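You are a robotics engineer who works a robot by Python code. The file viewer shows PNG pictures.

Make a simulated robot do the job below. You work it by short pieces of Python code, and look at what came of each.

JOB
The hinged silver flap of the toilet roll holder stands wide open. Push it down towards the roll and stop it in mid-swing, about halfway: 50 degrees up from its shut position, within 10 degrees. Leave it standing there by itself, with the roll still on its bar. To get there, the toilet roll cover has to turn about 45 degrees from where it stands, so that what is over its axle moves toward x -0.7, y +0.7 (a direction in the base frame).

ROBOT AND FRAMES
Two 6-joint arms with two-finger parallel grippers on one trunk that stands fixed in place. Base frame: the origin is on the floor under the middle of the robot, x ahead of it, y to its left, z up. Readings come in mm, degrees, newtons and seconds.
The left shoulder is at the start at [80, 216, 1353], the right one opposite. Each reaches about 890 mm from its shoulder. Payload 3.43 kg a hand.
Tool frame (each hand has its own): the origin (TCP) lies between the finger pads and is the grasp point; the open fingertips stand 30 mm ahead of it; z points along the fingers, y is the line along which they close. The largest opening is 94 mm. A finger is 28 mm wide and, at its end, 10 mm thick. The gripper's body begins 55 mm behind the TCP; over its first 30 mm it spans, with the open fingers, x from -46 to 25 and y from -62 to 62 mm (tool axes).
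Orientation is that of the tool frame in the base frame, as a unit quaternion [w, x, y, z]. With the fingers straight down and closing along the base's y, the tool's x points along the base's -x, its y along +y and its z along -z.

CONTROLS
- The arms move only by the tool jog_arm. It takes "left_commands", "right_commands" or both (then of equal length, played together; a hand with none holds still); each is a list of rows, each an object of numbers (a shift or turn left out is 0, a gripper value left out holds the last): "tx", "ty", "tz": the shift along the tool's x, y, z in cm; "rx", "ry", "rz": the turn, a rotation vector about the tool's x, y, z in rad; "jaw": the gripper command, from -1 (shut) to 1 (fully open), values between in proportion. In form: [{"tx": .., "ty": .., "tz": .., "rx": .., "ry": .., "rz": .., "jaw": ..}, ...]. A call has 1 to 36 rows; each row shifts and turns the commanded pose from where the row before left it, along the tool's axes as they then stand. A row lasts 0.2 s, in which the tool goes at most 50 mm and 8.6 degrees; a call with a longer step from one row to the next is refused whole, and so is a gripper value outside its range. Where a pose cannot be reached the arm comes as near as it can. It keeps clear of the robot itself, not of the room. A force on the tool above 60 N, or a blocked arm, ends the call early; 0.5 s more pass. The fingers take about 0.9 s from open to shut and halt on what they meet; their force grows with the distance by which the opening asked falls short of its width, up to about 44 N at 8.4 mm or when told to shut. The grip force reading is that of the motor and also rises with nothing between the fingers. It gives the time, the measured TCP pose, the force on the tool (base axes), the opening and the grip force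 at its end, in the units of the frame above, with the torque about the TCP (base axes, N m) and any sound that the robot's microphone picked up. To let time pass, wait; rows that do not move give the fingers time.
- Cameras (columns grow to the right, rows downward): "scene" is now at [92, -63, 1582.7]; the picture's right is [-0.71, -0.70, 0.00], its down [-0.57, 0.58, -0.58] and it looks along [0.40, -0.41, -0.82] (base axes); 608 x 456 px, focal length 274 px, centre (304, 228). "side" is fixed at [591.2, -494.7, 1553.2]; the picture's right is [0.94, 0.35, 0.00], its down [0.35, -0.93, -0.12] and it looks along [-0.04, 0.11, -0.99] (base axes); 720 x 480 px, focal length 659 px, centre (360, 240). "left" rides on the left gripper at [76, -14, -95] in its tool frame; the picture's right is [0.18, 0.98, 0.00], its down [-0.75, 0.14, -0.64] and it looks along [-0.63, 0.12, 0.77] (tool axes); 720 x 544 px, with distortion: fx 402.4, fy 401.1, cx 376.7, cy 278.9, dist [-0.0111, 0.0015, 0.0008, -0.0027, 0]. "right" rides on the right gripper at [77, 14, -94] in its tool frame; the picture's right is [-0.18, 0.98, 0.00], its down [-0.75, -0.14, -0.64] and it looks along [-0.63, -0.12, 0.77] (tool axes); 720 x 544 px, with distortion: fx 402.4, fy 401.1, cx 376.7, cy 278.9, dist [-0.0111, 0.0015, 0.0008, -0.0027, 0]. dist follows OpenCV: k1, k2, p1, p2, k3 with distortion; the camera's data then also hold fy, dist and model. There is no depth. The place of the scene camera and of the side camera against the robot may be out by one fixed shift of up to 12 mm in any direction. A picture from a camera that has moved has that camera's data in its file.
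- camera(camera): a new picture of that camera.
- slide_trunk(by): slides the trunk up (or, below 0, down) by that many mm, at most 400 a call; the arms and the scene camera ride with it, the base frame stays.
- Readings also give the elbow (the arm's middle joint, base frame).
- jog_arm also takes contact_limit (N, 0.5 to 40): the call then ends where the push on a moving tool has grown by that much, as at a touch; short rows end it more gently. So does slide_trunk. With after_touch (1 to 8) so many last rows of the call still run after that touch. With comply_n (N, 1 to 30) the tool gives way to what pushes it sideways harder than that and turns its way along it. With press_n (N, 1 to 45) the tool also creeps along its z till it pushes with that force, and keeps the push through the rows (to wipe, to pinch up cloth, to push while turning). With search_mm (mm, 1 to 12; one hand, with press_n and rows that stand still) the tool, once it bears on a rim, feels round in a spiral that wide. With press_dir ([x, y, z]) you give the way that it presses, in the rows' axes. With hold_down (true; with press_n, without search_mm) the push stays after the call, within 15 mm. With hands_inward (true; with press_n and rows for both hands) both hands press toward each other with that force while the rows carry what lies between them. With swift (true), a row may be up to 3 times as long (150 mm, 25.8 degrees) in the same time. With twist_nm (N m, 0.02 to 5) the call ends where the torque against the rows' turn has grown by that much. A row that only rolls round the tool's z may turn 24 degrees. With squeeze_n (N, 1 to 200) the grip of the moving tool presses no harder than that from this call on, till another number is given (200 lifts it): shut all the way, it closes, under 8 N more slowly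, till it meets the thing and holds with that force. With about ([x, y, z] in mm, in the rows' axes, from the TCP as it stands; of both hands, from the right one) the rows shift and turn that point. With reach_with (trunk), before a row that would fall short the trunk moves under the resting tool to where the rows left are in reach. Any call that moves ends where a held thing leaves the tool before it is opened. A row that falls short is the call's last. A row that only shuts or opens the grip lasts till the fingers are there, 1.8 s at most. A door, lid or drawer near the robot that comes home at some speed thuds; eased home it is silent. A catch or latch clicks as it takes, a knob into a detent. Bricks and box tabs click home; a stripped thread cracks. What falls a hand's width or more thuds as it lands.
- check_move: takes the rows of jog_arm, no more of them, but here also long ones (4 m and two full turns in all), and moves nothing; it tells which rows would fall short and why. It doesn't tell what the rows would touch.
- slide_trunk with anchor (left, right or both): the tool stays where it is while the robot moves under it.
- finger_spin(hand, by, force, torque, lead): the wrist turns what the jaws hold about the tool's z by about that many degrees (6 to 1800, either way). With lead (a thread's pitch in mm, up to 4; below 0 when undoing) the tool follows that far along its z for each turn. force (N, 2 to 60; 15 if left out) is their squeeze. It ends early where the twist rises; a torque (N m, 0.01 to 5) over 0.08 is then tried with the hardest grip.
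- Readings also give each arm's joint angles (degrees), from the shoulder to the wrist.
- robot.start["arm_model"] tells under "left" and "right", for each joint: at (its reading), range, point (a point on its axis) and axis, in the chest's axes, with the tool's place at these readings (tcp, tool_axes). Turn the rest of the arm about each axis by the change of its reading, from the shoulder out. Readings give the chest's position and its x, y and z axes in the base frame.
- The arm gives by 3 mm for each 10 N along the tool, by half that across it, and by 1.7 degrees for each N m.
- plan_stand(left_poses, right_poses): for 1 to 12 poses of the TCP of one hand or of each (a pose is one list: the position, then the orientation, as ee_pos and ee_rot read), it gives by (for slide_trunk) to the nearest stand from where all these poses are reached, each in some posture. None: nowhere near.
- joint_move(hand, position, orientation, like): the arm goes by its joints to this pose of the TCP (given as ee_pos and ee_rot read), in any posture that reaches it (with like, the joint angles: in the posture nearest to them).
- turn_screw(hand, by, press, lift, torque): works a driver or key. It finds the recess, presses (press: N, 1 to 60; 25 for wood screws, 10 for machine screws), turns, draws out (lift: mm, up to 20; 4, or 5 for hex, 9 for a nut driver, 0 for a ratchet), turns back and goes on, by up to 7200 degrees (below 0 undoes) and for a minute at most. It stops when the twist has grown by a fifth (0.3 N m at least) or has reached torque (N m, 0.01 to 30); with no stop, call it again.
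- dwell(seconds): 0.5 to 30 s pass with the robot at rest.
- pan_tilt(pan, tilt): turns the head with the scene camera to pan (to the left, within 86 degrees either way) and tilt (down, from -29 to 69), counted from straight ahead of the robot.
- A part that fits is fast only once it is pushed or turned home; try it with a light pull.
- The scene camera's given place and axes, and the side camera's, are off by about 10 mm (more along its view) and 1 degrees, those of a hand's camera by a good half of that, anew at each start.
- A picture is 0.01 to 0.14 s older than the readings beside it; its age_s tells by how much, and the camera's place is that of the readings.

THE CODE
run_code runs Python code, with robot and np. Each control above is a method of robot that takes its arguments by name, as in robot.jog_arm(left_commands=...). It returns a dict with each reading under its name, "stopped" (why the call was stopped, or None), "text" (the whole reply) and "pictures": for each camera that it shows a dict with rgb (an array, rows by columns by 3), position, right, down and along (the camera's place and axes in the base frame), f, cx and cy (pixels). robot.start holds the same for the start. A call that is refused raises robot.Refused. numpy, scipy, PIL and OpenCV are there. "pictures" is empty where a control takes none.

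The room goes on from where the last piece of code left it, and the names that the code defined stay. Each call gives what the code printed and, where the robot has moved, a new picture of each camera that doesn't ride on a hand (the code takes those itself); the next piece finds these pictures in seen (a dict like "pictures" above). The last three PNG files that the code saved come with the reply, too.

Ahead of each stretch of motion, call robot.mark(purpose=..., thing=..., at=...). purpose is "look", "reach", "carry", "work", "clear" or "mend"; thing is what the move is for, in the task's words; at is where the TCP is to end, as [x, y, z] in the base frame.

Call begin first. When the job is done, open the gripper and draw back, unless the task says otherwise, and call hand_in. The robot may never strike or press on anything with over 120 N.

Request:
begin()

```text
The code runs in /workdir/runs/start0.
t: 0.0
left_ee_pos: [452.2, -89.2, 922.5]
left_ee_rot: [0.0, 0.0, 1.0, 0.001]
left_contact_force: [-1.0, -0.6, 0.1]
left_torque: [0.01, 0.03, -0.01]
left_opening: 94.2
left_grasp_force: 0.0
left_joint angles: [-39.3, 22.9, 0.0, 91.0, 0.0, -113.9, 39.3]
left_elbow: [215.9, 103.2, 1035.6]
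right_ee_pos: [351.9, -475.8, 882.1]
right_ee_rot: [0.0, 0.001, 1.0, -0.001]
right_contact_force: [0.0, 0.1, 0.2]
right_torque: [0.02, 0.02, 0.01]
right_opening: 93.8
right_grasp_force: 0.0
right_joint angles: [43.7, 5.3, 0.0, 108.2, 0.0, -113.5, -43.7]
right_elbow: [129.5, -264.6, 996.2]
trunk travel left (down, up): [-684.0, 156.0]
chest position: [-0.1, -0.7, 1352.2]
chest axes: [[1.0, 0.0004, -0.0002], [-0.0004, 1.0, 0.0001], [0.0002, -0.0001, 1.0]]
head pan, tilt: [-45.6, 54.7]
at 0 s; pictures: scene, side
```

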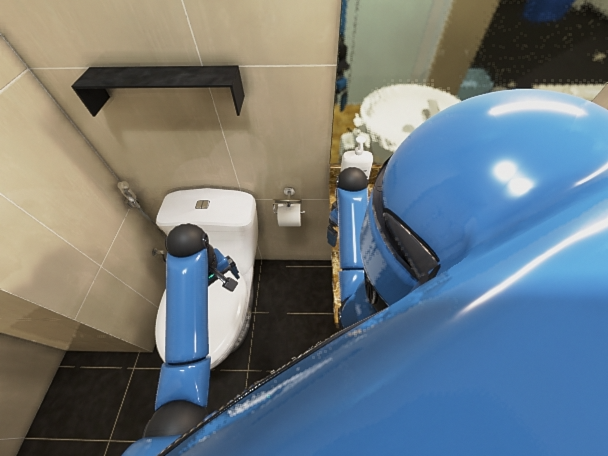

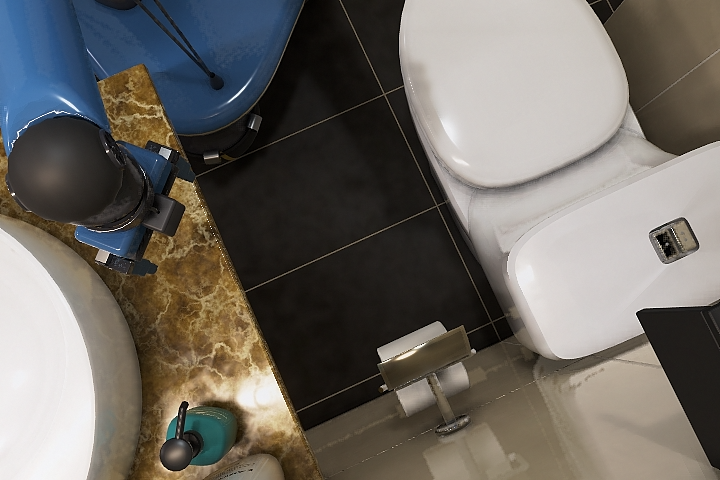

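```python
from PIL import Image
import cv2
S=robot.start
print(S.keys())
P=S['pictures']
for k,v in P.items(): print(k,{a:b for a,b in v.items() if a!='rgb'})
def crop(p,box,s,name):
    im=Image.fromarray(p['rgb']).crop(box); im=im.resize((im.width*s,im.height*s),Image.BICUBIC); im.save(name)
crop(P['scene'],(255,170,325,240),12,'a.png')
crop(P['side'],(360,305,500,450),7,'b.png')
L=robot.camera(camera='left')['pictures']['left']; R=robot.camera(camera='right')['pictures']['right']
Image.fromarray(np.hstack([L['rgb'],R['rgb']])).save('c.png')
print(S['arm_model'])
```

```text
dict_keys(['stopped', 'text', 't', 'left_ee_pos', 'left_ee_rot', 'left_contact_force', 'left_torque', 'left_opening', 'left_grasp_force', 'left_joint angles', 'left_elbow', 'right_ee_pos', 'right_ee_rot', 'right_contact_force', 'right_torque', 'right_opening', 'right_grasp_force', 'right_joint angles', 'right_elbow', 'trunk travel left (down, up)', 'chest position', 'chest axes', 'head pan, tilt', 'pictures', 'arm_model'])
scene {'position': array([  92. ,  -63. , 1582.7]), 'right': array([-7.140e-01, -7.002e-01,  1.000e-04]), 'down': array([-0.5715,  0.5827, -0.5778]), 'along': array([ 0.4045, -0.4126, -0.8162]), 'f': 273.6, 'cx': 304.0, 'cy': 228.0, 'age_s': 0.024}
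right {'position': array([ 275.9, -461.5,  978.5]), 'right': array([ 1.806e-01,  9.836e-01, -2.000e-04]), 'down': array([ 0.7551, -0.1385,  0.6408]), 'along': array([ 0.6302, -0.116 , -0.7677]), 'f': 402.4, 'cx': 376.7, 'cy': 278.9, 'fy': 401.1, 'dist': array([-0.0111,  0.0015,  0.0008, -0.0027,  0.    ]), 'model': 'radial', 'age_s': 0.03}
left {'position': array([ 377.4, -103. , 1018.8]), 'right': array([-0.1848,  0.9828,  0.0011]), 'down': array([0.7539, 0.1411, 0.6417]), 'along': array([ 0.6305,  0.1194, -0.767 ]), 'f': 402.4, 'cx': 376.7, 'cy': 278.9, 'fy': 401.1, 'dist': array([-0.0111,  0.0015,  0.0008, -0.0027,  0.    ]), 'model': 'radial', 'age_s': 0.039}
side {'position': array([ 591.2, -494.7, 1553.2]), 'right': array([0.9353, 0.3538, 0.    ]), 'down': array([ 0.3514, -0.929 , -0.1165]), 'along': array([-0.0412,  0.109 , -0.9932]), 'f': 659.4, 'cx': 360.0, 'cy': 240.0, 'age_s': 0.062}
{'left': {'at': [-39.26, 22.93, 0.0, 90.96, 0.0, -113.89, 39.28], 'range': [[-107.0, 107.0], [-66.0, 124.0], [0.0, 0.0], [2.0, 147.0], [-164.0, 164.0], [-115.0, 115.0], [-172.0, 172.0]], 'point': [[79.7, 215.8, 102.1], [79.8, 215.8, 0.2], [112.6, 189.0, -99.9], [215.5, 104.8, -319.1], [299.1, 36.5, -311.8], [451.9, -88.4, -224.3], [451.9, -88.4, -294.3]], 'axis': [[-0.0002, 0.0001, 1.0], [-0.6329, -0.7742, 0.0], [0.0, 0.0, 0.0], [-0.6329, -0.7742, 0.0], [-0.7078, 0.5786, -0.4051], [-0.6329, -0.7743, -0.0001], [-0.0002, 0.0001, 1.0]], 'slides': [False, False, False, False, False, False, False], 'tcp': [452.0, -88.5, -429.3], 'tool_axes': [[-1.0, -0.0004, -0.0002], [-0.0004, 1.0, -0.0001], [0.0002, -0.0001, -1.0]]}, 'right': {'at': [43.69, 5.33, 0.0, 108.16, 0.0, -113.49, -43.72], 'range': [[-107.0, 107.0], [-66.0, 124.0], [0.0, 0.0], [2.0, 147.0], [-164.0, 164.0], [-115.0, 115.0],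 [-172.0, 172.0]], 'point': [[79.7, -215.5, 102.1], [79.8, -215.5, 0.2], [87.1, -222.5, -108.0], [130.8, -264.2, -357.2], [208.8, -338.8, -350.6], [352.0, -475.6, -264.5], [352.0, -475.6, -334.5]], 'axis': [[0.0002, -0.0001, -1.0], [-0.6907, -0.7231, 0.0], [0.0, 0.0, 0.0], [-0.6907, -0.7231, 0.0], [0.6631, -0.6335, 0.3988], [-0.6908, -0.7231, 0.0], [0.0001, -0.0001, -1.0]], 'slides': [False, False, False, False, False, False, False], 'tcp': [352.1, -475.6, -469.5], 'tool_axes': [[-1.0, -0.0004, -0.0001], [-0.0004, 1.0, -0.0001], [0.0001, -0.0001, -1.0]]}}
at 0 s; pictures: a.png, b.png, c.png
```

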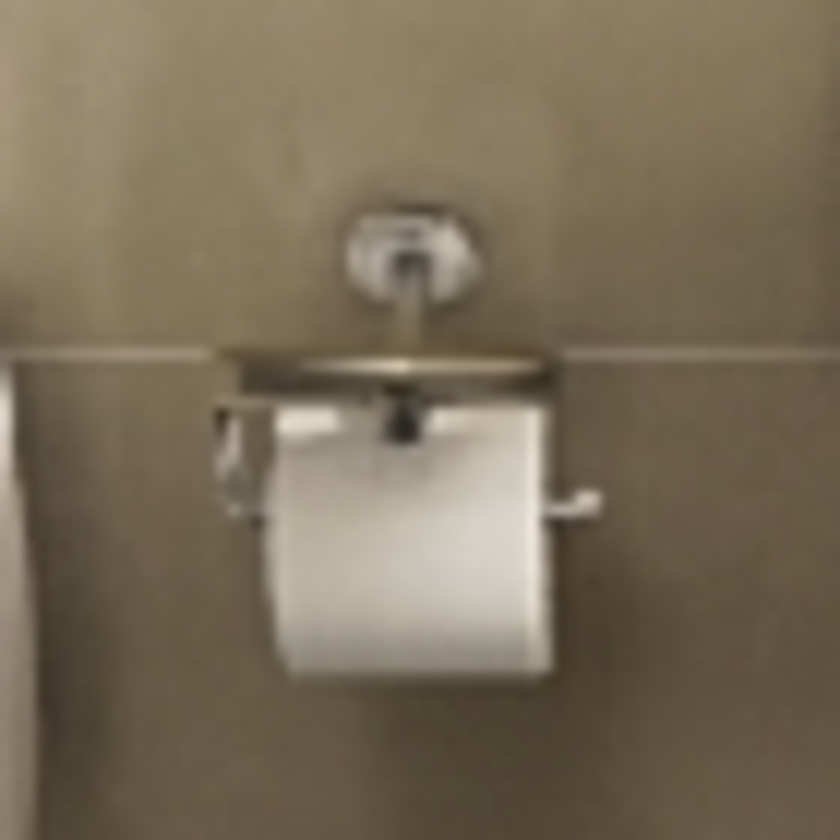

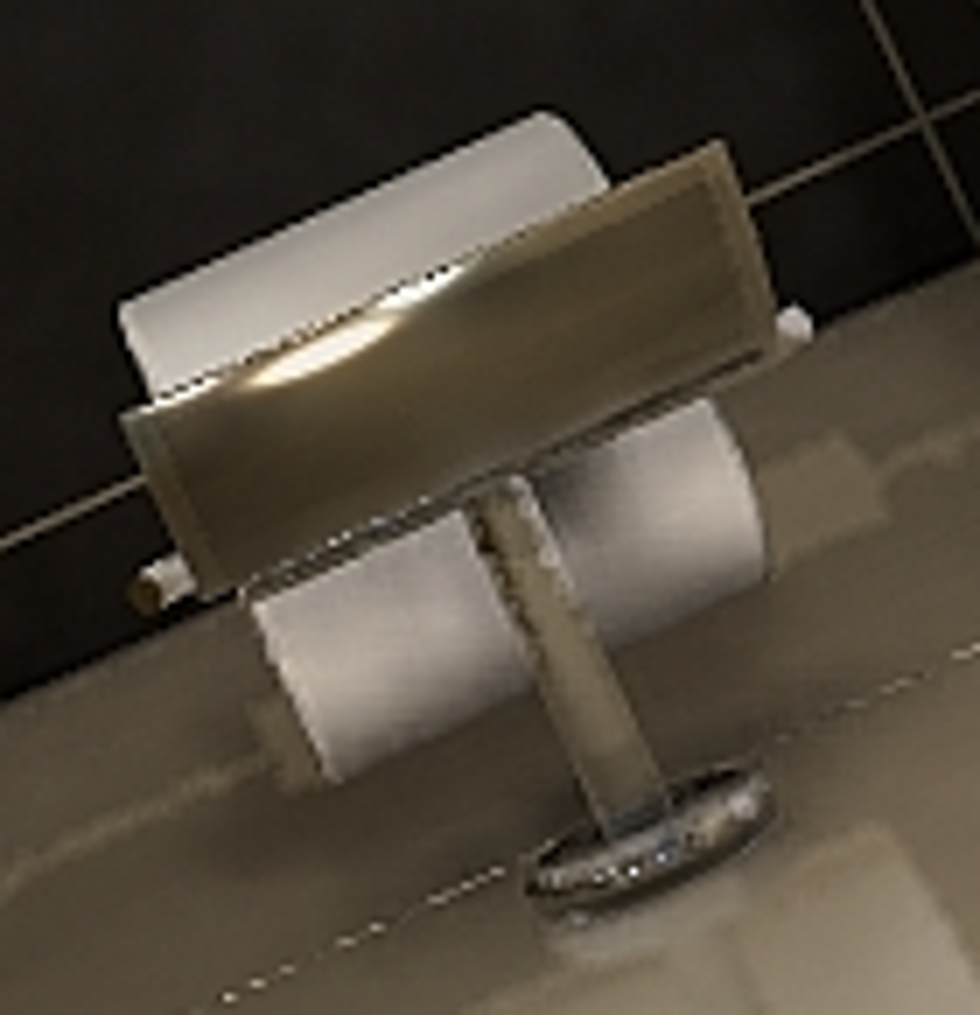

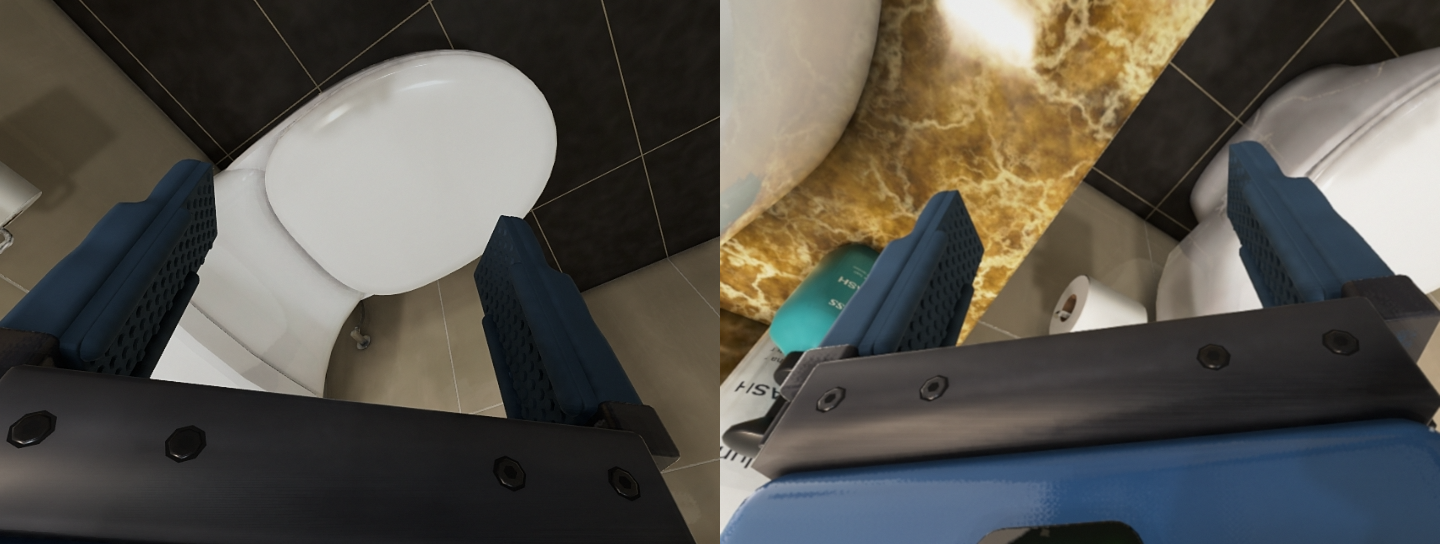

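```python
np.set_printoptions(precision=1,suppress=True)
def ray(p,u,v):
    if 'dist' in p:
        K=np.array([[p['f'],0,p['cx']],[0,p['fy'],p['cy']],[0,0,1.]])
        x,y=cv2.undistortPoints(np.array([[[u,v]]],float),K,np.array(p['dist']))[0,0]
    else: x,y=(u-p['cx'])/p['f'],(v-p['cy'])/p['f']
    d=p['along']+x*p['right']+y*p['down']; return np.array(p['position'],float),d/np.linalg.norm(d)
def tri(*rs):
    A=np.zeros((3,3));b=np.zeros(3)
    for o,d in rs:
        M=np.eye(3)-np.outer(d,d);A+=M;b+=M@o
    x=np.linalg.solve(A,b); return x,[round(float(np.linalg.norm(np.cross(x-o,d))),1) for o,d in rs]
def proj(p,X):
    X=np.atleast_2d(X)-p['position']; c=np.stack([X@p['right'],X@p['down'],X@p['along']],1)
    if 'dist' in p:
        K=np.array([[p['f'],0,p['cx']],[0,p['fy'],p['cy']],[0,0,1.]])
        return cv2.projectPoints(c,np.zeros(3),np.zeros(3),K,np.array(p['dist']))[0][:,0]
    return np.stack([p['cx']+p['f']*c[:,0]/c[:,2],p['cy']+p['f']*c[:,1]/c[:,2]],1)
def atz(r,z): o,d=r; return o+d*(z-o[2])/d[2]
sc=lambda u,v: ray(P['scene'],255+u/12,170+v/12)
sd=lambda u,v: ray(P['side'],360+u/7,305+v/7)
for n,a,b in [('rose',(412,255),(650,845)),('topL',(220,352),(722,142)),('topR',(560,355),(122,412)),('bar end',(592,497),(148,592)),('hinge L end',(222,408),(797,325)),('post end',(403,425),(490,480))]:
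    print(n,*tri(sc(*a),sd(*b)))
print('tank btn',*tri(ray(P['scene'],202,204.5),ray(P['side'],674,241)))
print('shelf corner',*tri(ray(P['scene'],238,84),ray(P['side'],638,311)))
print('floor/wall',atz(ray(P['scene'],260,260),0),atz(ray(P['scene'],328,260),0),atz(ray(P['side'],305,430),0),atz(ray(P['side'],505,340),0))
crop(L,(0,130,120,290),6,'a.png')
crop(R,(300,240,460,360),6,'b.png')
```

```text
rose [ 735.3 -596.1  690.7] [21.3, 21.3]
topL [ 693.4 -474.9  770.4] [20.4, 20.4]
topR [ 615.  -553.3  764.7] [21.0, 21.0]
bar end [ 637.8 -591.3  636.2] [21.4, 21.4]
hinge L end [ 728.9 -498.   693.2] [20.5, 20.5]
post end [ 687.7 -545.5  676.4] [21.1, 21.1]
tank btn [ 912.9 -278.7  728.1] [17.6, 17.6]
shelf corner [ 714.8 -447.2 1223.5] [5.9, 5.9]
floor/wall [ 902.3 -478.2    0. ] [ 584.5 -789.9    0. ] [ 564.  -779.4    0. ] [ 925.8 -424.2    0. ]
at 0 s; pictures: a.png, b.png
```

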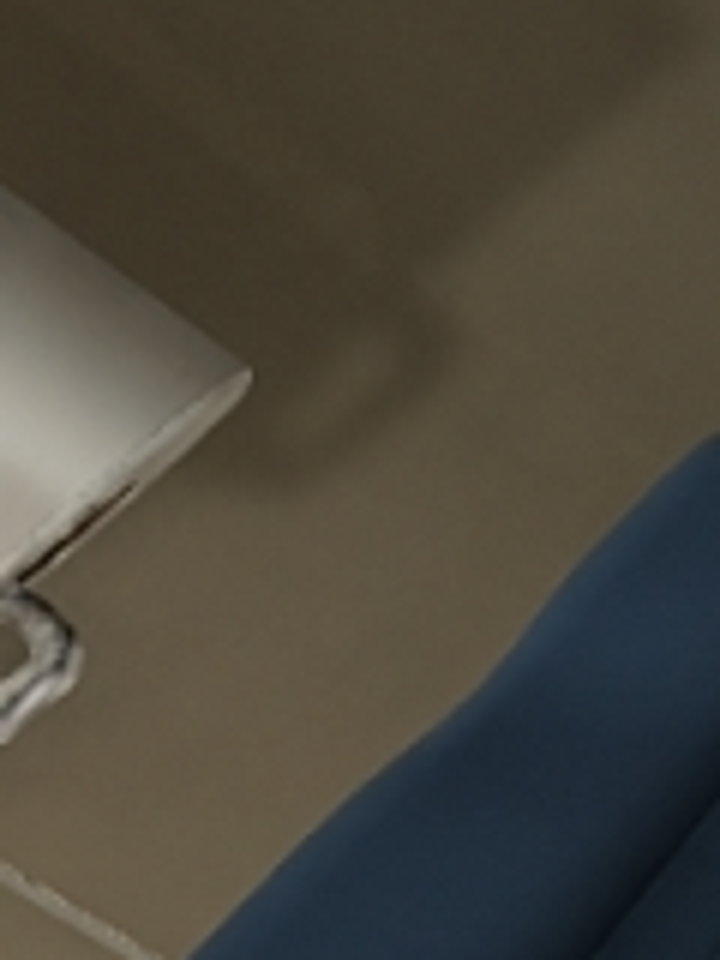

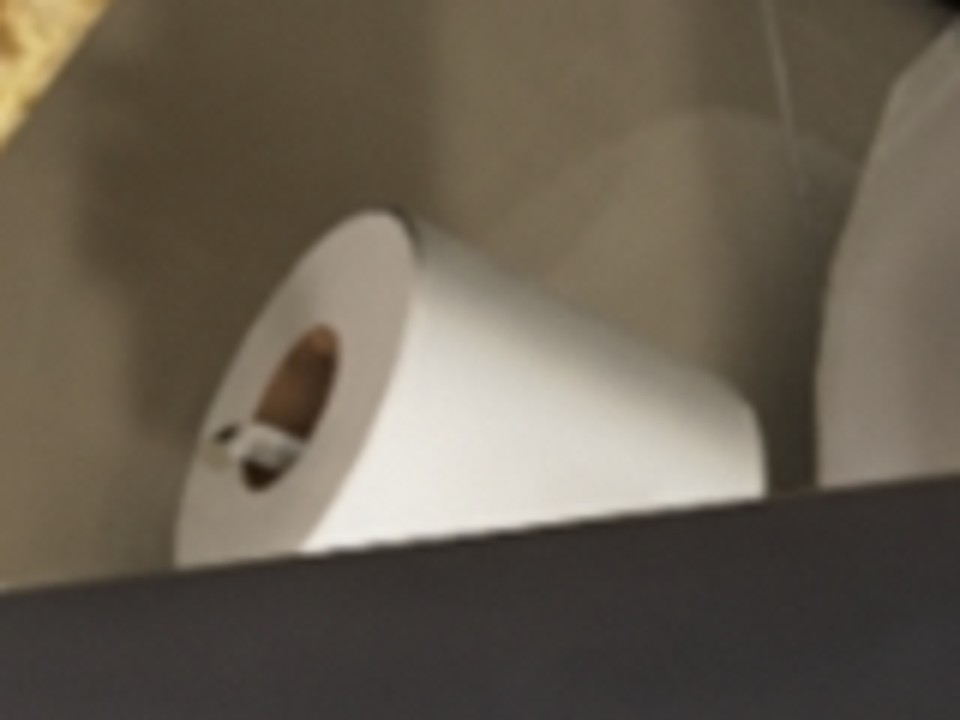

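```python
def big(p,name,s=2,g=0.6):
    a=(255*(p['rgb']/255.)**g).astype(np.uint8); Image.fromarray(a).resize((a.shape[1]*s,a.shape[0]*s),Image.BICUBIC).save(name)
big(P['side'],'a.png'); big(R,'b.png')
a=(255*(P['scene']['rgb']/255.)**.6).astype(np.uint8)
Image.fromarray(a).crop((100,130,400,456)).resize((1200,1304),Image.BICUBIC).save('c.png')
```

```text
at 0 s; pictures: a.png, b.png, c.png
```

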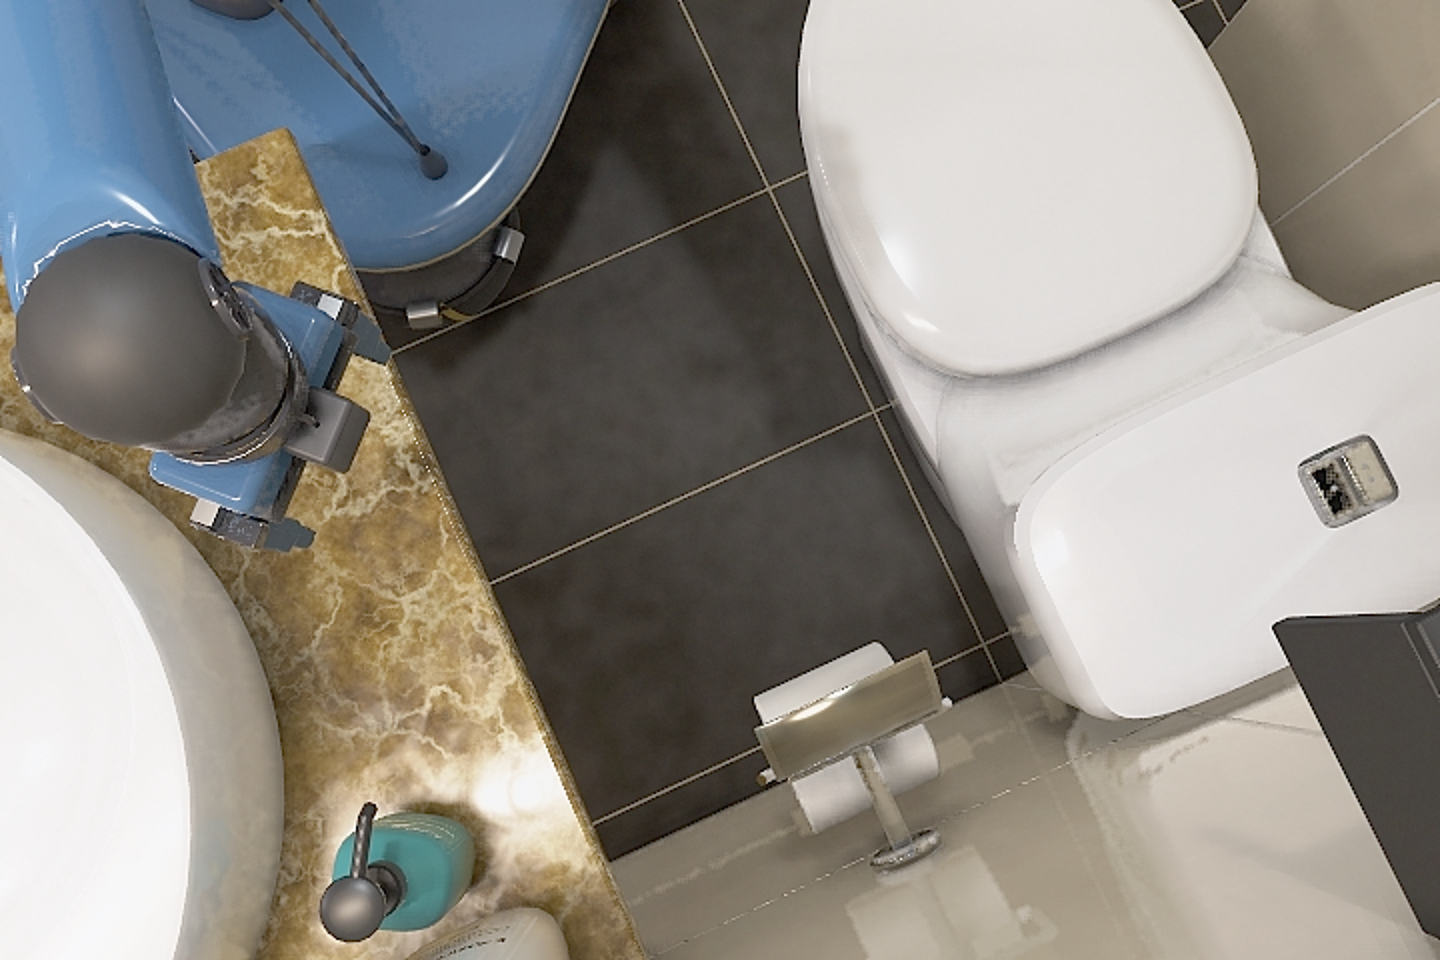

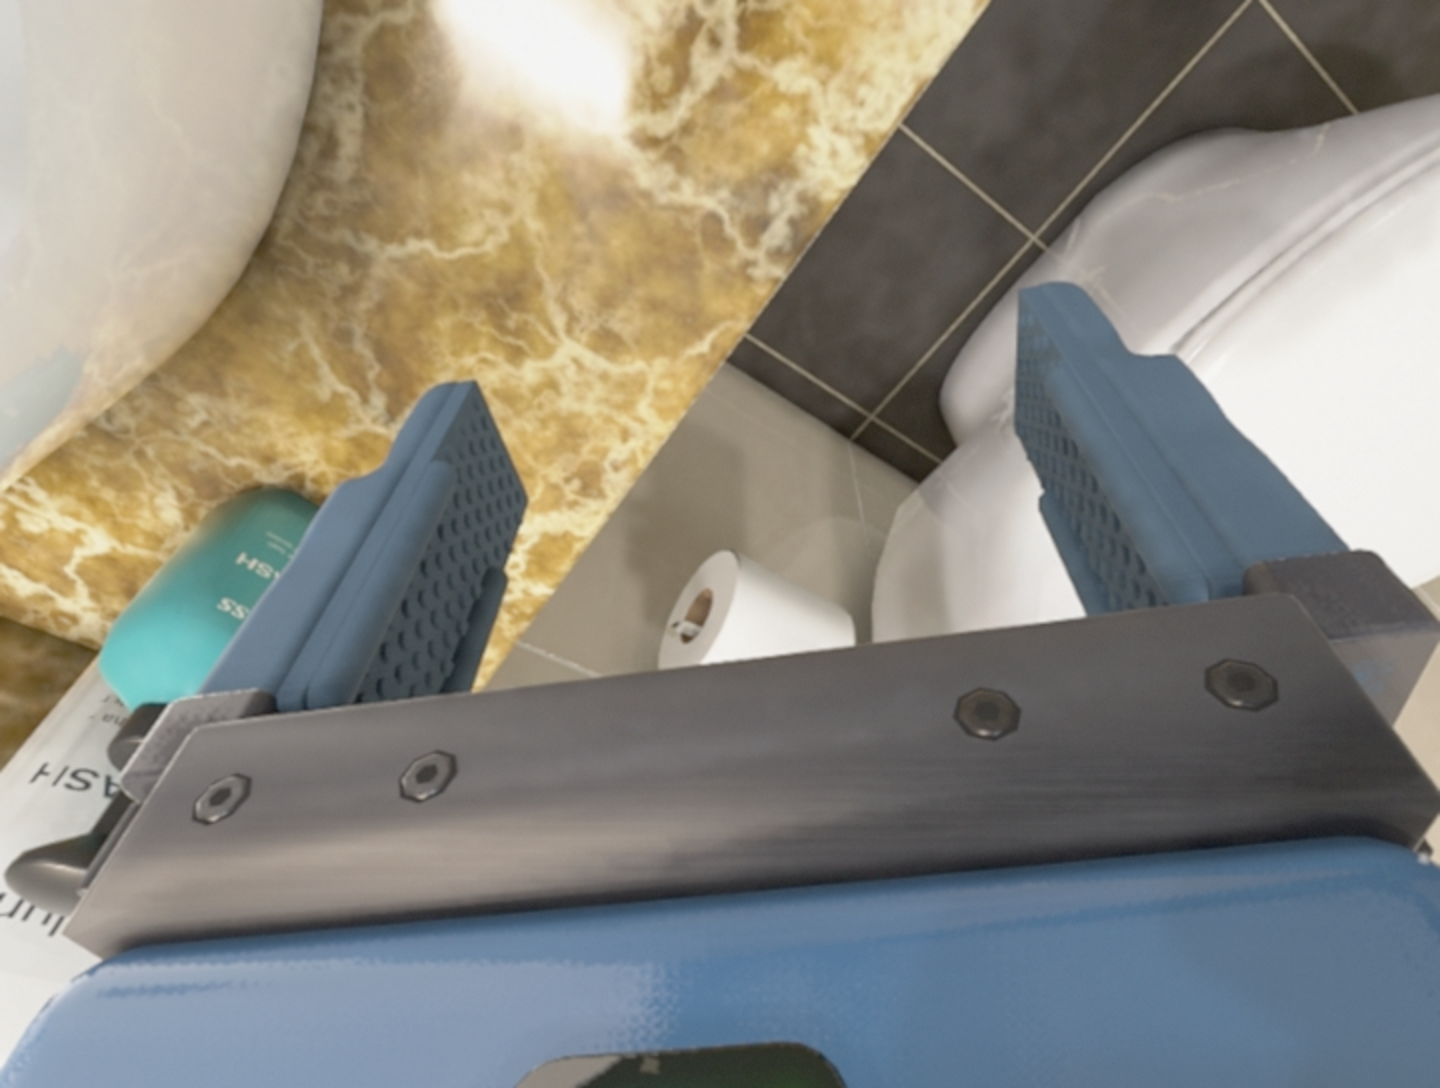

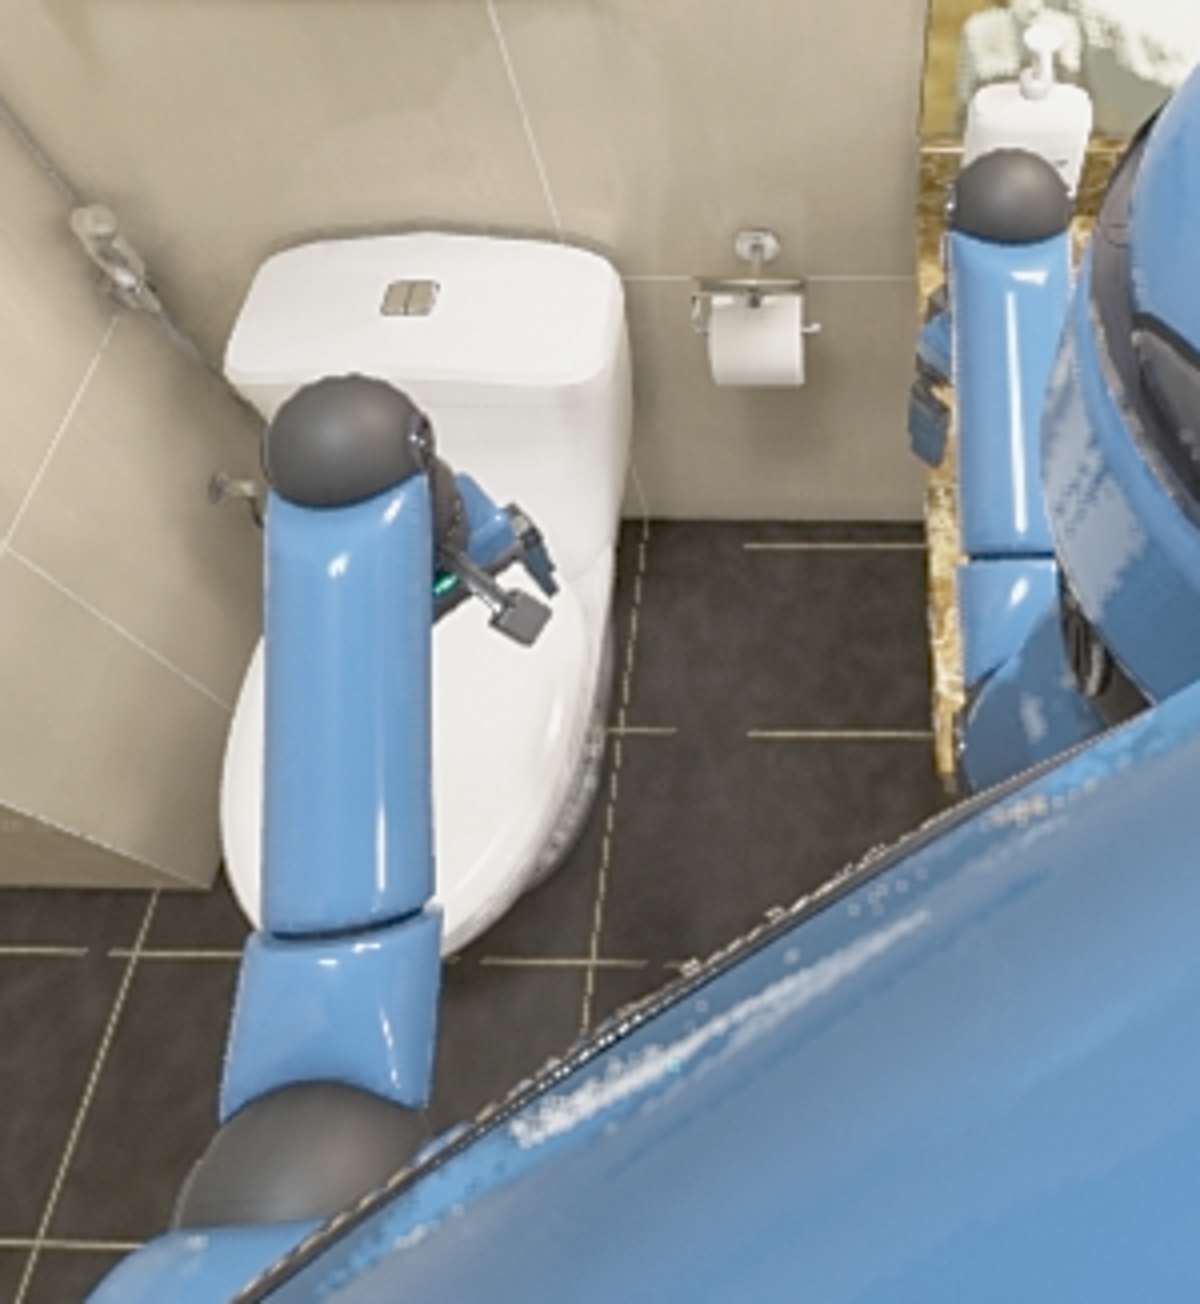

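```python
from scipy.optimize import least_squares
from scipy.spatial.transform import Rotation as Rot
cams={'scene':P['scene'],'side':P['side'],'right':R,'left':L}
def adj(p,x):
    q=dict(p); M=Rot.from_rotvec(np.radians(x[3:6])).as_matrix()
    q['position']=np.array(p['position'])+x[:3]
    for k in('right','down','along'): q[k]=M@p[k]
    return q
s4=lambda u,v:(100+u/4,130+v/4); h=lambda u,v:(u/2,v/2); s12=lambda u,v:(255+u/12,170+v/12); d7=lambda u,v:(360+u/7,305+v/7)
obs={'F0':dict(side=h(1001,681),right=h(852,438),scene=s4(647,520),left=(217,164)),
'F1':dict(side=h(984,644),right=h(872,416),scene=s4(644,545)),
'F2':dict(side=h(875,410),right=h(1034,238),scene=s4(622,731),left=(320,88)),
'F3':dict(side=h(768,188),right=h(1256,-3),scene=s4(594,963),left=(431,2)),
'rose':dict(scene=s12(412,255),side=d7(650,845)),'topL':dict(scene=s12(220,352),side=d7(722,142)),'topR':dict(scene=s12(560,355),side=d7(122,412)),
'barend':dict(scene=s12(592,497),side=d7(148,592),right=(337,315)),'hingeL':dict(scene=s12(222,408),side=d7(797,325)),
'btn':dict(scene=s4(410,298),side=h(1348,481)),'ccorner':dict(scene=s4(940,780),side=h(288,128)),
'tipA':dict(side=h(386,354)),'tipB':dict(side=h(311,538)),'tipL':dict(scene=s4(552,594))}
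known={'tipA':np.array([351.9,-475.8+51,852]),'tipB':np.array([351.9,-475.8-51,852]),'tipL':np.array([452.2,-89.2-51,892.5])}
names=list(obs); cn=list(cams)
X0=[known[n] if n in known else tri(*[ray(cams[c],*uv) for c,uv in obs[n].items()])[0] for n in names]
def res(x):
    C={c:adj(cams[c],x[6*i:6*i+6]) for i,c in enumerate(cn)}; X=x[24:].reshape(-1,3); r=[]
    for i,c in enumerate(cn):
        k=1 if c in('scene','side') else .55
        r+=list(x[6*i:6*i+3]/(10*k))+list(x[6*i+3:6*i+6]/(.8*k))
    for n,Xi in zip(names,X):
        for c,uv in obs[n].items(): r+=list((proj(C[c],Xi)[0]+.5-uv)/(1. if n!='ccorner' else 2))
        if n[0]=='F': r.append(Xi[2]/2)
        if n in known: r+=list((Xi-known[n])/3)
    return np.array(r)
sol=least_squares(res,np.r_[np.zeros(24),np.ravel(X0)]); print(sol.cost)
C={c:adj(cams[c],sol.x[6*i:6*i+6]) for i,c in enumerate(cn)}; corr={c:sol.x[6*i:6*i+6] for i,c in enumerate(cn)}; print(corr)
nv=np.array([-1,1,0])/2**.5; av=np.array([1,1,0])/2**.5; zv=np.array([0,0,1.])
W=lambda X:np.array([X@av,X@nv,X[2]])
B=lambda a,n,z:a*av+n*nv+z*zv
pts=dict(zip(names,sol.x[24:].reshape(-1,3)))
for n in names: print(n,pts[n],W(pts[n]))
for z in(780,820): print('counter edge',z,[W(atz(ray(C['side'],*h(*uv)),z)) for uv in[(288,128),(645,958)]],[W(atz(ray(C['right'],*h(*uv)),z)) for uv in[(990,0),(485,690)]])
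for uv in[(238,84),(238,66),(85,66),(73,86)]: print([W(atz(ray(C['scene'],*uv),z)) for z in(1200,1250)])
print([W(atz(ray(C['side'],638,311),z)) for z in(1200,1250)])
```

```text
9.948829902916009
{'scene': array([3.3, 6.9, 4.2, 1. , 0.3, 0.5]), 'side': array([-13.9,  -4.8,  -3.4,  -0.1,   0.1,  -0.7]), 'right': array([-1.6, -3.3,  8.9, -0.1, -0.2,  0.1]), 'left': array([ 0.2, -1.5, -1.9, -0.1,  0.1, -0.1])}
F0 [ 896.1 -440.4   -0.2] [ 322.2 -945.    -0.2]
F1 [ 864.5 -407.4   -0.1] [ 323.2 -899.3   -0.1]
F2 [ 655.  -190.9   -0.2] [ 328.1 -598.1   -0.2]
F3 [444.3  22.5   0.3] [ 330.1 -298.2    0.3]
rose [ 736.6 -591.9  666. ] [ 102.3 -939.4  666. ]
topL [ 694.6 -467.7  748.8] [ 160.4 -821.9  748.8]
topR [ 613.1 -546.2  748.6] [  47.3 -819.7  748.6]
barend [ 636.3 -585.4  612. ] [  36.  -863.8  612. ]
hingeL [ 731.  -491.9  667.4] [ 169.1 -864.7  667.4]
btn [ 926.  -267.1  692.3] [ 465.9 -843.6  692.3]
ccorner [ 194.1 -286.4  713.9] [ -65.3 -339.7  713.9]
tipA [ 354.  -421.8  851.7] [ -48.  -548.6  851.7]
tipB [ 353.3 -527.4  851.6] [-123.1 -622.8  851.6]
tipL [ 450.  -141.3  891.5] [ 218.3 -418.2  891.5]
counter edge 780 [array([ -56.3, -374. ,  780. ]), array([ -62.5, -907.9,  780. ])] [array([ -82.8, -508.9,  780. ]), array([ -83.4, -781.9,  780. ])]
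counter edge 820 [array([ -50.6, -394.1,  820. ]), array([ -56.4, -900.3,  820. ])] [array([ -92.8, -511.6,  820. ]), array([ -93.3, -731.9,  820. ])]
[array([ 207.9, -840.6, 1200. ]), array([ 184.7, -745.8, 1250. ])]
[array([ 221.3, -939.1, 1200. ]), array([ 196.3, -831.6, 1250. ])]
[array([ 669.7, -948. , 1200. ]), array([ 586.8, -839.3, 1250. ])]
[array([ 652.4, -838.2, 1200. ]), array([ 571.7, -743.7, 1250. ])]
[array([ 187.9, -820.3, 1200. ]), array([ 168.9, -811.9, 1250. ])]
at 0 s; pictures: none, as the robot has not moved
```

```python
from scipy.spatial.transform import Slerp
def q2R(q): return Rot.from_quat([q[1],q[2],q[3],q[0]])
def R2q(r): x=r.as_quat(); return [x[3],x[0],x[1],x[2]]
def ori(t):
    t=np.radians(t); z=-np.sin(t)*nv-np.cos(t)*zv; return Rot.from_matrix(np.stack([np.cross(av,z),av,z],1))
def rows(p0,r0,poses,jaw=None):
    out=[]
    for p,r in poses:
        d=r0.inv().apply(p-p0)/10; w=(r0.inv()*r).as_rotvec()
        o=dict(tx=d[0],ty=d[1],tz=d[2],rx=w[0],ry=w[1],rz=w[2]); o={k:float(v) for k,v in o.items()}
        if jaw is not None:o['jaw']=jaw
        out.append(o); p0,r0=p,r
    return out
def line(p0,r0,p1,r1,N):
    s=np.arange(1,N+1)/N; s=s*s*(3-2*s); sl=Slerp([0,1],Rot.concatenate([r0,r1]))
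    return [(p0+(p1-p0)*k,sl(k)) for k in s]
p0=np.array(S['right_ee_pos']); r0=q2R(S['right_ee_rot'])
p1=B(103,-775,930); r1=ori(22)
rw=rows(p0,r0,line(p0,r0,p1,r1,10),-1)
ck=robot.check_move(right_commands=rw); print(ck['text'])
print(robot.plan_stand(right_poses=[list(map(float,list(B(103,n,z))+R2q(r1))) for n,z in[(-775,830),(-830,780),(-770,715)]])['text'])
```

```text
every row is in reach
by: -300.0
at 0 s; pictures: scene, side
```

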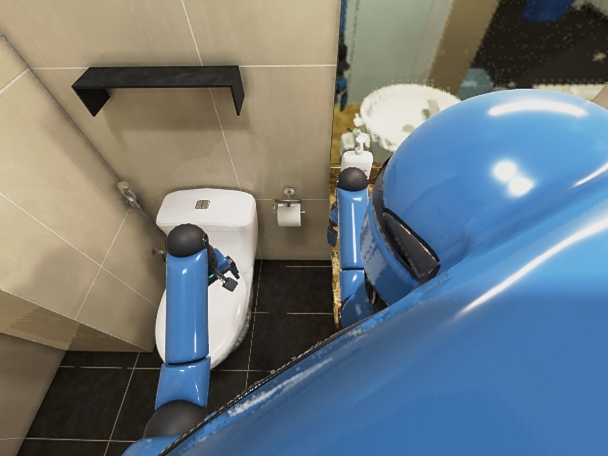

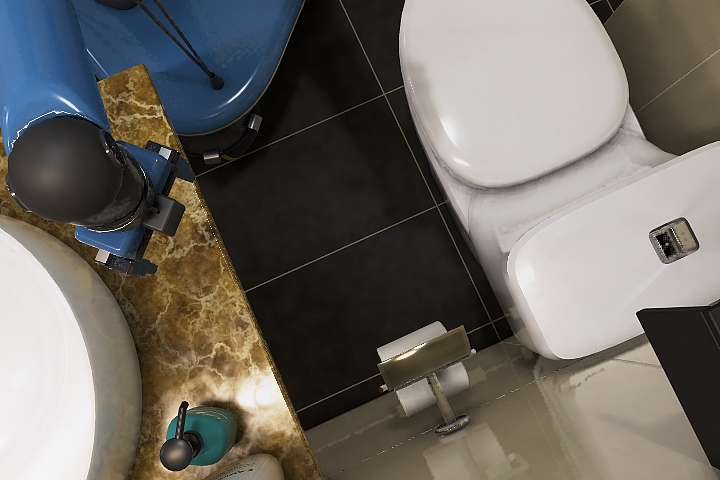

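```python
AM=S['arm_model']['right']
def fk(q):
    Rm=np.eye(3); t=np.zeros(3); ptsj=[]
    for i in range(7):
        ax=np.array(AM['axis'][i]); pt=np.array(AM['point'][i]); ptsj.append(Rm@pt+t)
        if np.linalg.norm(ax)<.5: continue
        Ri=Rot.from_rotvec(ax/np.linalg.norm(ax)*np.radians(q[i]-AM['at'][i])).as_matrix()
        t=Rm@(pt-Ri@pt)+t; Rm=Rm@Ri
    return Rm@np.array(AM['tcp'])+t, Rm@np.array(AM['tool_axes']).T, np.array(ptsj)
def ik(p,r,dz,q0=None):
    ch=np.array(S['chest position'])+[0,0,dz]
    def f(q):
        a,b,_=fk(q); return np.r_[a+ch-p,200*Rot.from_matrix(b@r.as_matrix().T).as_rotvec(),q[2]]
    s=least_squares(f,q0 if q0 is not None else [25,40,0,60,0,-70,0]); return s.x,round(s.cost,1),W(fk(s.x)[2][3]+ch)
print('pre',ik(p1,r1,0))
for t in(22,30):
  for dz in(-100,-150,-200,-300):
    for n,z in[(-830,780),(-770,715)]: print(t,dz,n,z,*ik(B(103,n,z),ori(t),dz))
    print(robot.plan_stand(right_poses=[list(map(float,list(B(103,n,z-dz))+R2q(ori(t)))) for n,z in[(-830,780),(-770,715)]])['text'])
```

```text
pre (array([ 22.8,  30.2,  -0. ,  77.6,  -8.1, -87.4,  21.1]), np.float64(0.0), array([ -15.5, -407.8, 1057.9]))
22 -100 -830 780 [ 24.9  39.9   0.   51.7  -7.8 -71.   21.3] 0.0 [  -6.6 -454.1  998.1]
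22 -100 -770 715 [ 22.6  28.9   0.   59.2  -8.9 -67.8  24.3] 0.0 [ -17.5 -400.9  952.9]
by: -200.0
22 -150 -830 780 [ 24.9  39.8  -0.   60.8  -7.5 -80.   20.1] 0.0 [  -6.8 -453.7  947.7]
22 -150 -770 715 [ 22.6  28.2  -0.   69.3  -8.4 -77.1  22.8] 0.0 [ -18.8 -397.6  900.4]
by: -200.0
22 -200 -830 780 [ 24.9  41.2   0.   67.4  -7.4 -87.8  19.1] 0.0 [  -4.7 -459.4  904.1]
22 -200 -770 715 [ 22.6  29.   -0.   77.   -8.2 -85.5  21.6] 0.0 [ -17.2 -401.4  853.3]
by: -100.0
22 -300 -830 780 [  24.9   47.1    0.    75.    -7.6 -101.2   17.3] 0.0 [   3.6 -482.1  832.8]
22 -300 -770 715 [  22.6   33.9   -0.    87.3   -8.4 -100.6   19.4] 0.0 [  -7.8 -424.3  772.1]
by: 0.0
30 -100 -830 780 [ 23.9  34.6   0.   58.9 -11.4 -65.6  23.2] 0.0 [ -11.7 -429.5  974.9]
30 -100 -770 715 [ 21.5  24.4   0.   64.2 -13.2 -61.3  27.1] 0.0 [ -23.3 -377.2  937.6]
by: -300.0
30 -150 -830 780 [ 23.9  34.8   0.   67.5 -10.8 -74.3  21.4] 0.0 [ -11.3 -430.5  925.9]
30 -150 -770 715 [ 21.5  23.8   0.   74.  -12.2 -70.4  24.8] 0.0 [ -24.6 -374.4  885.8]
by: -200.0
30 -200 -830 780 [ 23.9  36.3   0.   73.9 -10.4 -82.   19.9] 0.0 [  -8.6 -437.4  882.4]
30 -200 -770 715 [ 21.5  24.6   0.   81.7 -11.7 -78.7  23. ] 0.0 [ -22.8 -378.5  838.4]
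by: -200.0
30 -300 -830 780 [ 23.9  42.4  -0.   81.7 -10.4 -95.7  17.4] 0.0 [   1.2 -462.8  809.8]
30 -300 -770 715 [ 21.5  29.6   0.   92.5 -11.5 -94.1  19.8] 0.0 [ -12.3 -402.6  755.4]
by: -100.0
at 0 s; pictures: scene, side
```

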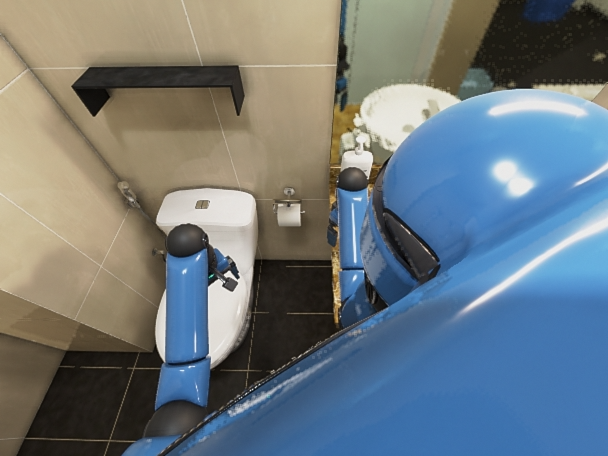

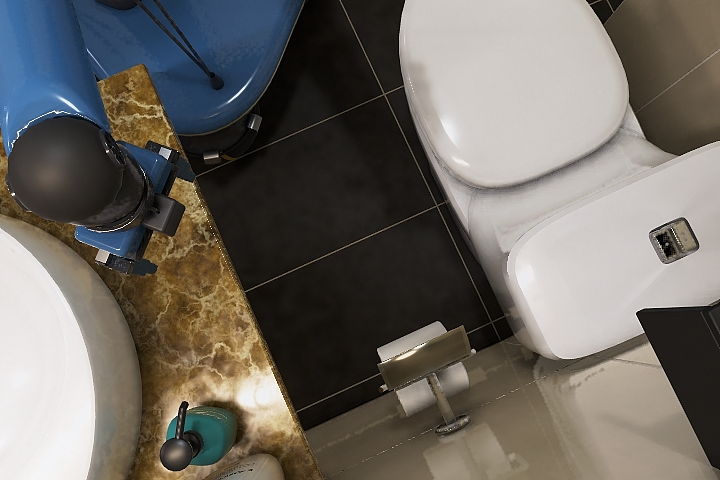

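```python
p1=B(103,-780,940)
rw=rows(p0,r0,line(p0,r0,p1,r1,10),-1)
robot.mark(purpose='reach',thing='toilet roll cover',at=[float(x) for x in p1])
o=robot.jog_arm(right_commands=rw); print(o['text'])
R1=robot.camera(camera='right')['pictures']['right']; big(R1,'a.png',2,.8)
```

```text
t: 2.5
left_ee_pos: [452.4, -89.3, 922.2]
left_ee_rot: [0.0, 0.0, 1.0, 0.001]
left_contact_force: [0.5, -0.3, -0.1]
left_torque: [-0.03, 0.0, 0.0]
left_opening: 94.2
left_grasp_force: 0.0
left_joint angles: [-39.2, 22.9, 0.0, 90.9, 0.0, -113.8, 39.3]
left_elbow: [215.9, 103.2, 1035.6]
right_ee_pos: [624.6, -476.0, 941.0]
right_ee_rot: [0.175, 0.375, 0.907, -0.073]
right_contact_force: [-0.1, 0.4, 0.0]
right_torque: [-0.03, 0.03, -0.01]
right_opening: 0.0
right_grasp_force: 25.9
right_joint angles: [22.8, 31.3, 0.0, 77.8, -8.2, -88.7, 20.9]
right_elbow: [283.4, -298.3, 1065.3]
right joints allow a turn about the tool's z of: [150.0, -190.0]
trunk travel left (down, up): [-684.0, 156.0]
chest position: [0.0, -0.7, 1352.2]
chest axes: [[1.0, 0.0, -0.0003], [0.0, 1.0, 0.0001], [0.0003, -0.0001, 1.0]]
head pan, tilt: [-45.6, 54.7]
at 2 s; pictures: scene, side, a.png
```

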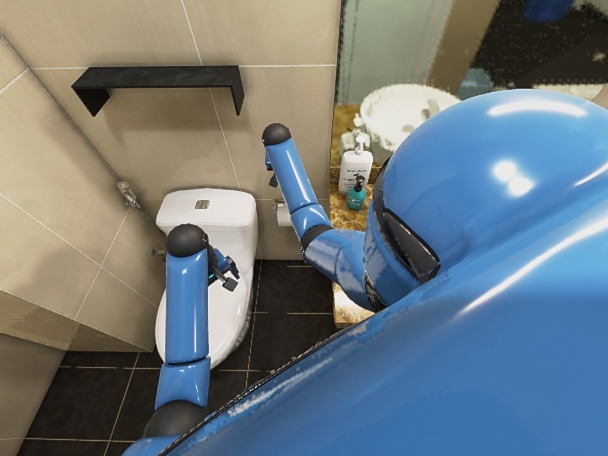

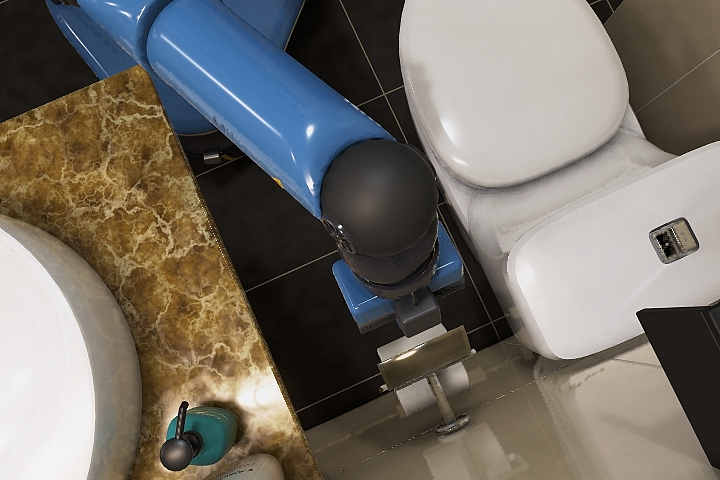

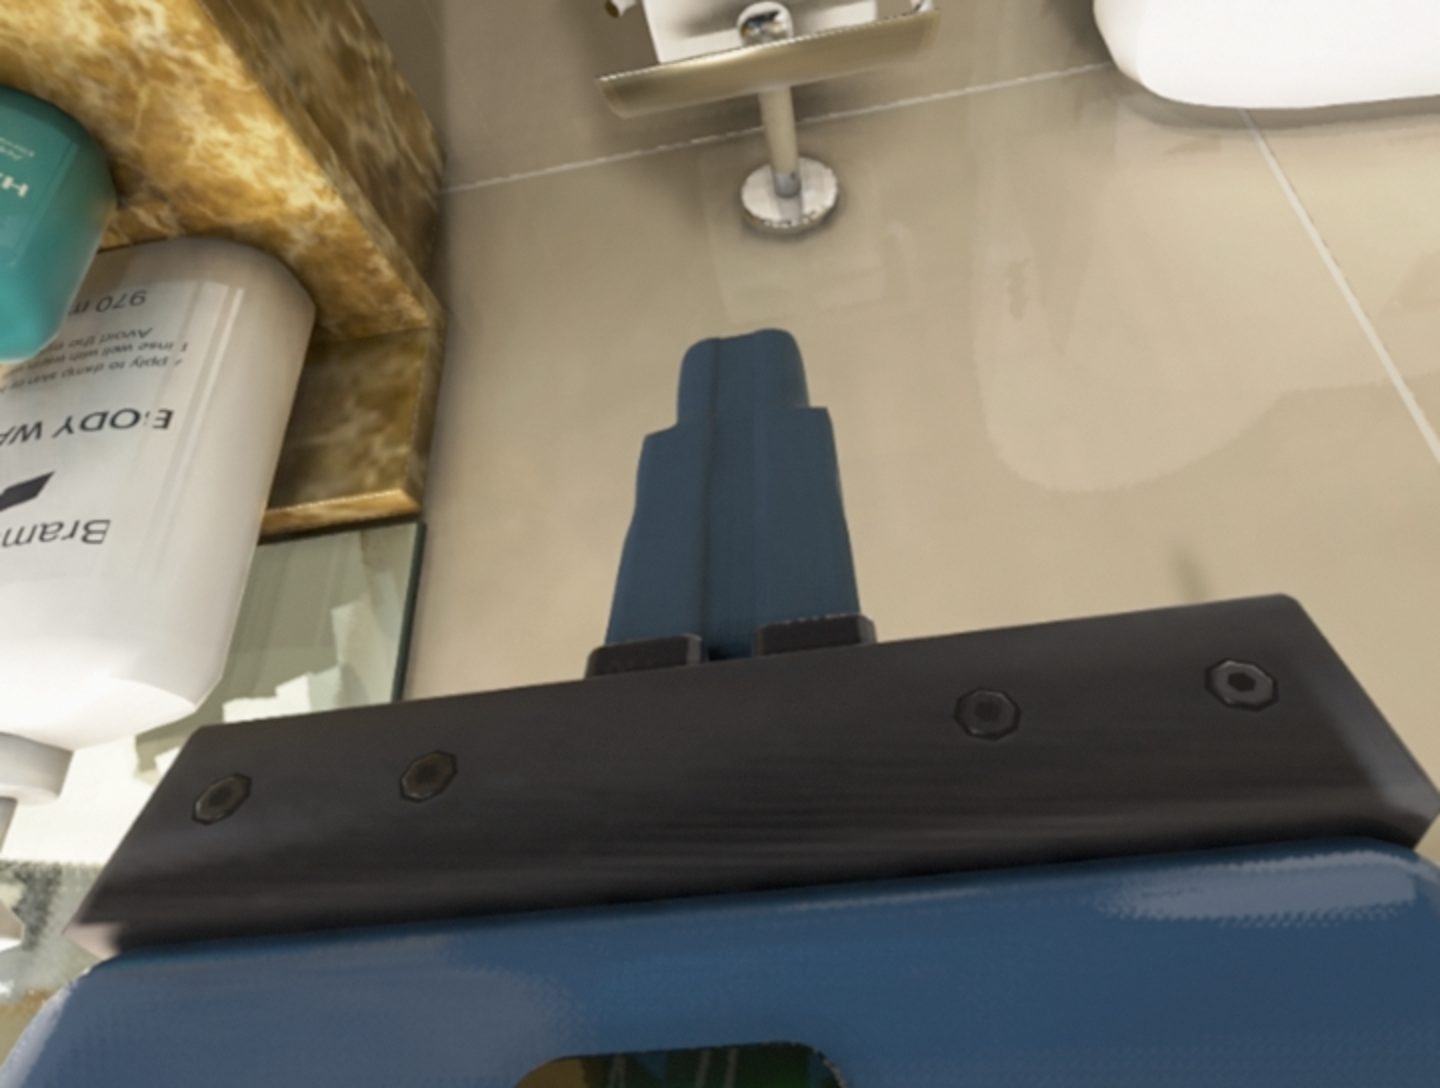

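```python
robot.mark(purpose='reach',thing='toilet roll cover',at=[624.6,-476.0,821.0])
o=robot.slide_trunk(by=-120); print(o['text'])
R2=robot.camera(camera='right')['pictures']['right']; big(R2,'a.png',2,.8)
crop(R1,(280,0,490,130),6,'b.png')
crop(R2,(230,0,540,220),4,'c.png')
```

```text
t: 4.5
left_ee_pos: [452.3, -89.2, 803.6]
left_ee_rot: [0.0, 0.0, 1.0, 0.001]
left_contact_force: [0.3, 1.0, -0.7]
left_torque: [0.02, 0.02, 0.0]
left_opening: 94.2
left_grasp_force: 0.1
left_joint angles: [-39.2, 23.0, 0.0, 91.0, 0.0, -114.0, 39.3]
left_elbow: [213.7, 105.4, 913.4]
right_ee_pos: [624.6, -477.8, 821.4]
right_ee_rot: [0.176, 0.375, 0.907, -0.073]
right_contact_force: [0.1, -0.3, 0.3]
right_torque: [0.02, 0.01, 0.02]
right_opening: 0.0
right_grasp_force: 26.2
right_joint angles: [23.0, 31.3, 0.0, 77.8, -8.1, -88.6, 20.7]
right_elbow: [281.1, -301.7, 942.4]
trunk travel left (down, up): [-564.0, 276.0]
chest position: [-0.8, 0.1, 1234.5]
chest axes: [[1.0, 0.0, 0.0], [0.0, 1.0, 0.0], [0.0, 0.0, 1.0]]
head pan, tilt: [-45.6, 54.7]
at 5 s; pictures: scene, side, a.png, b.png, c.png
```

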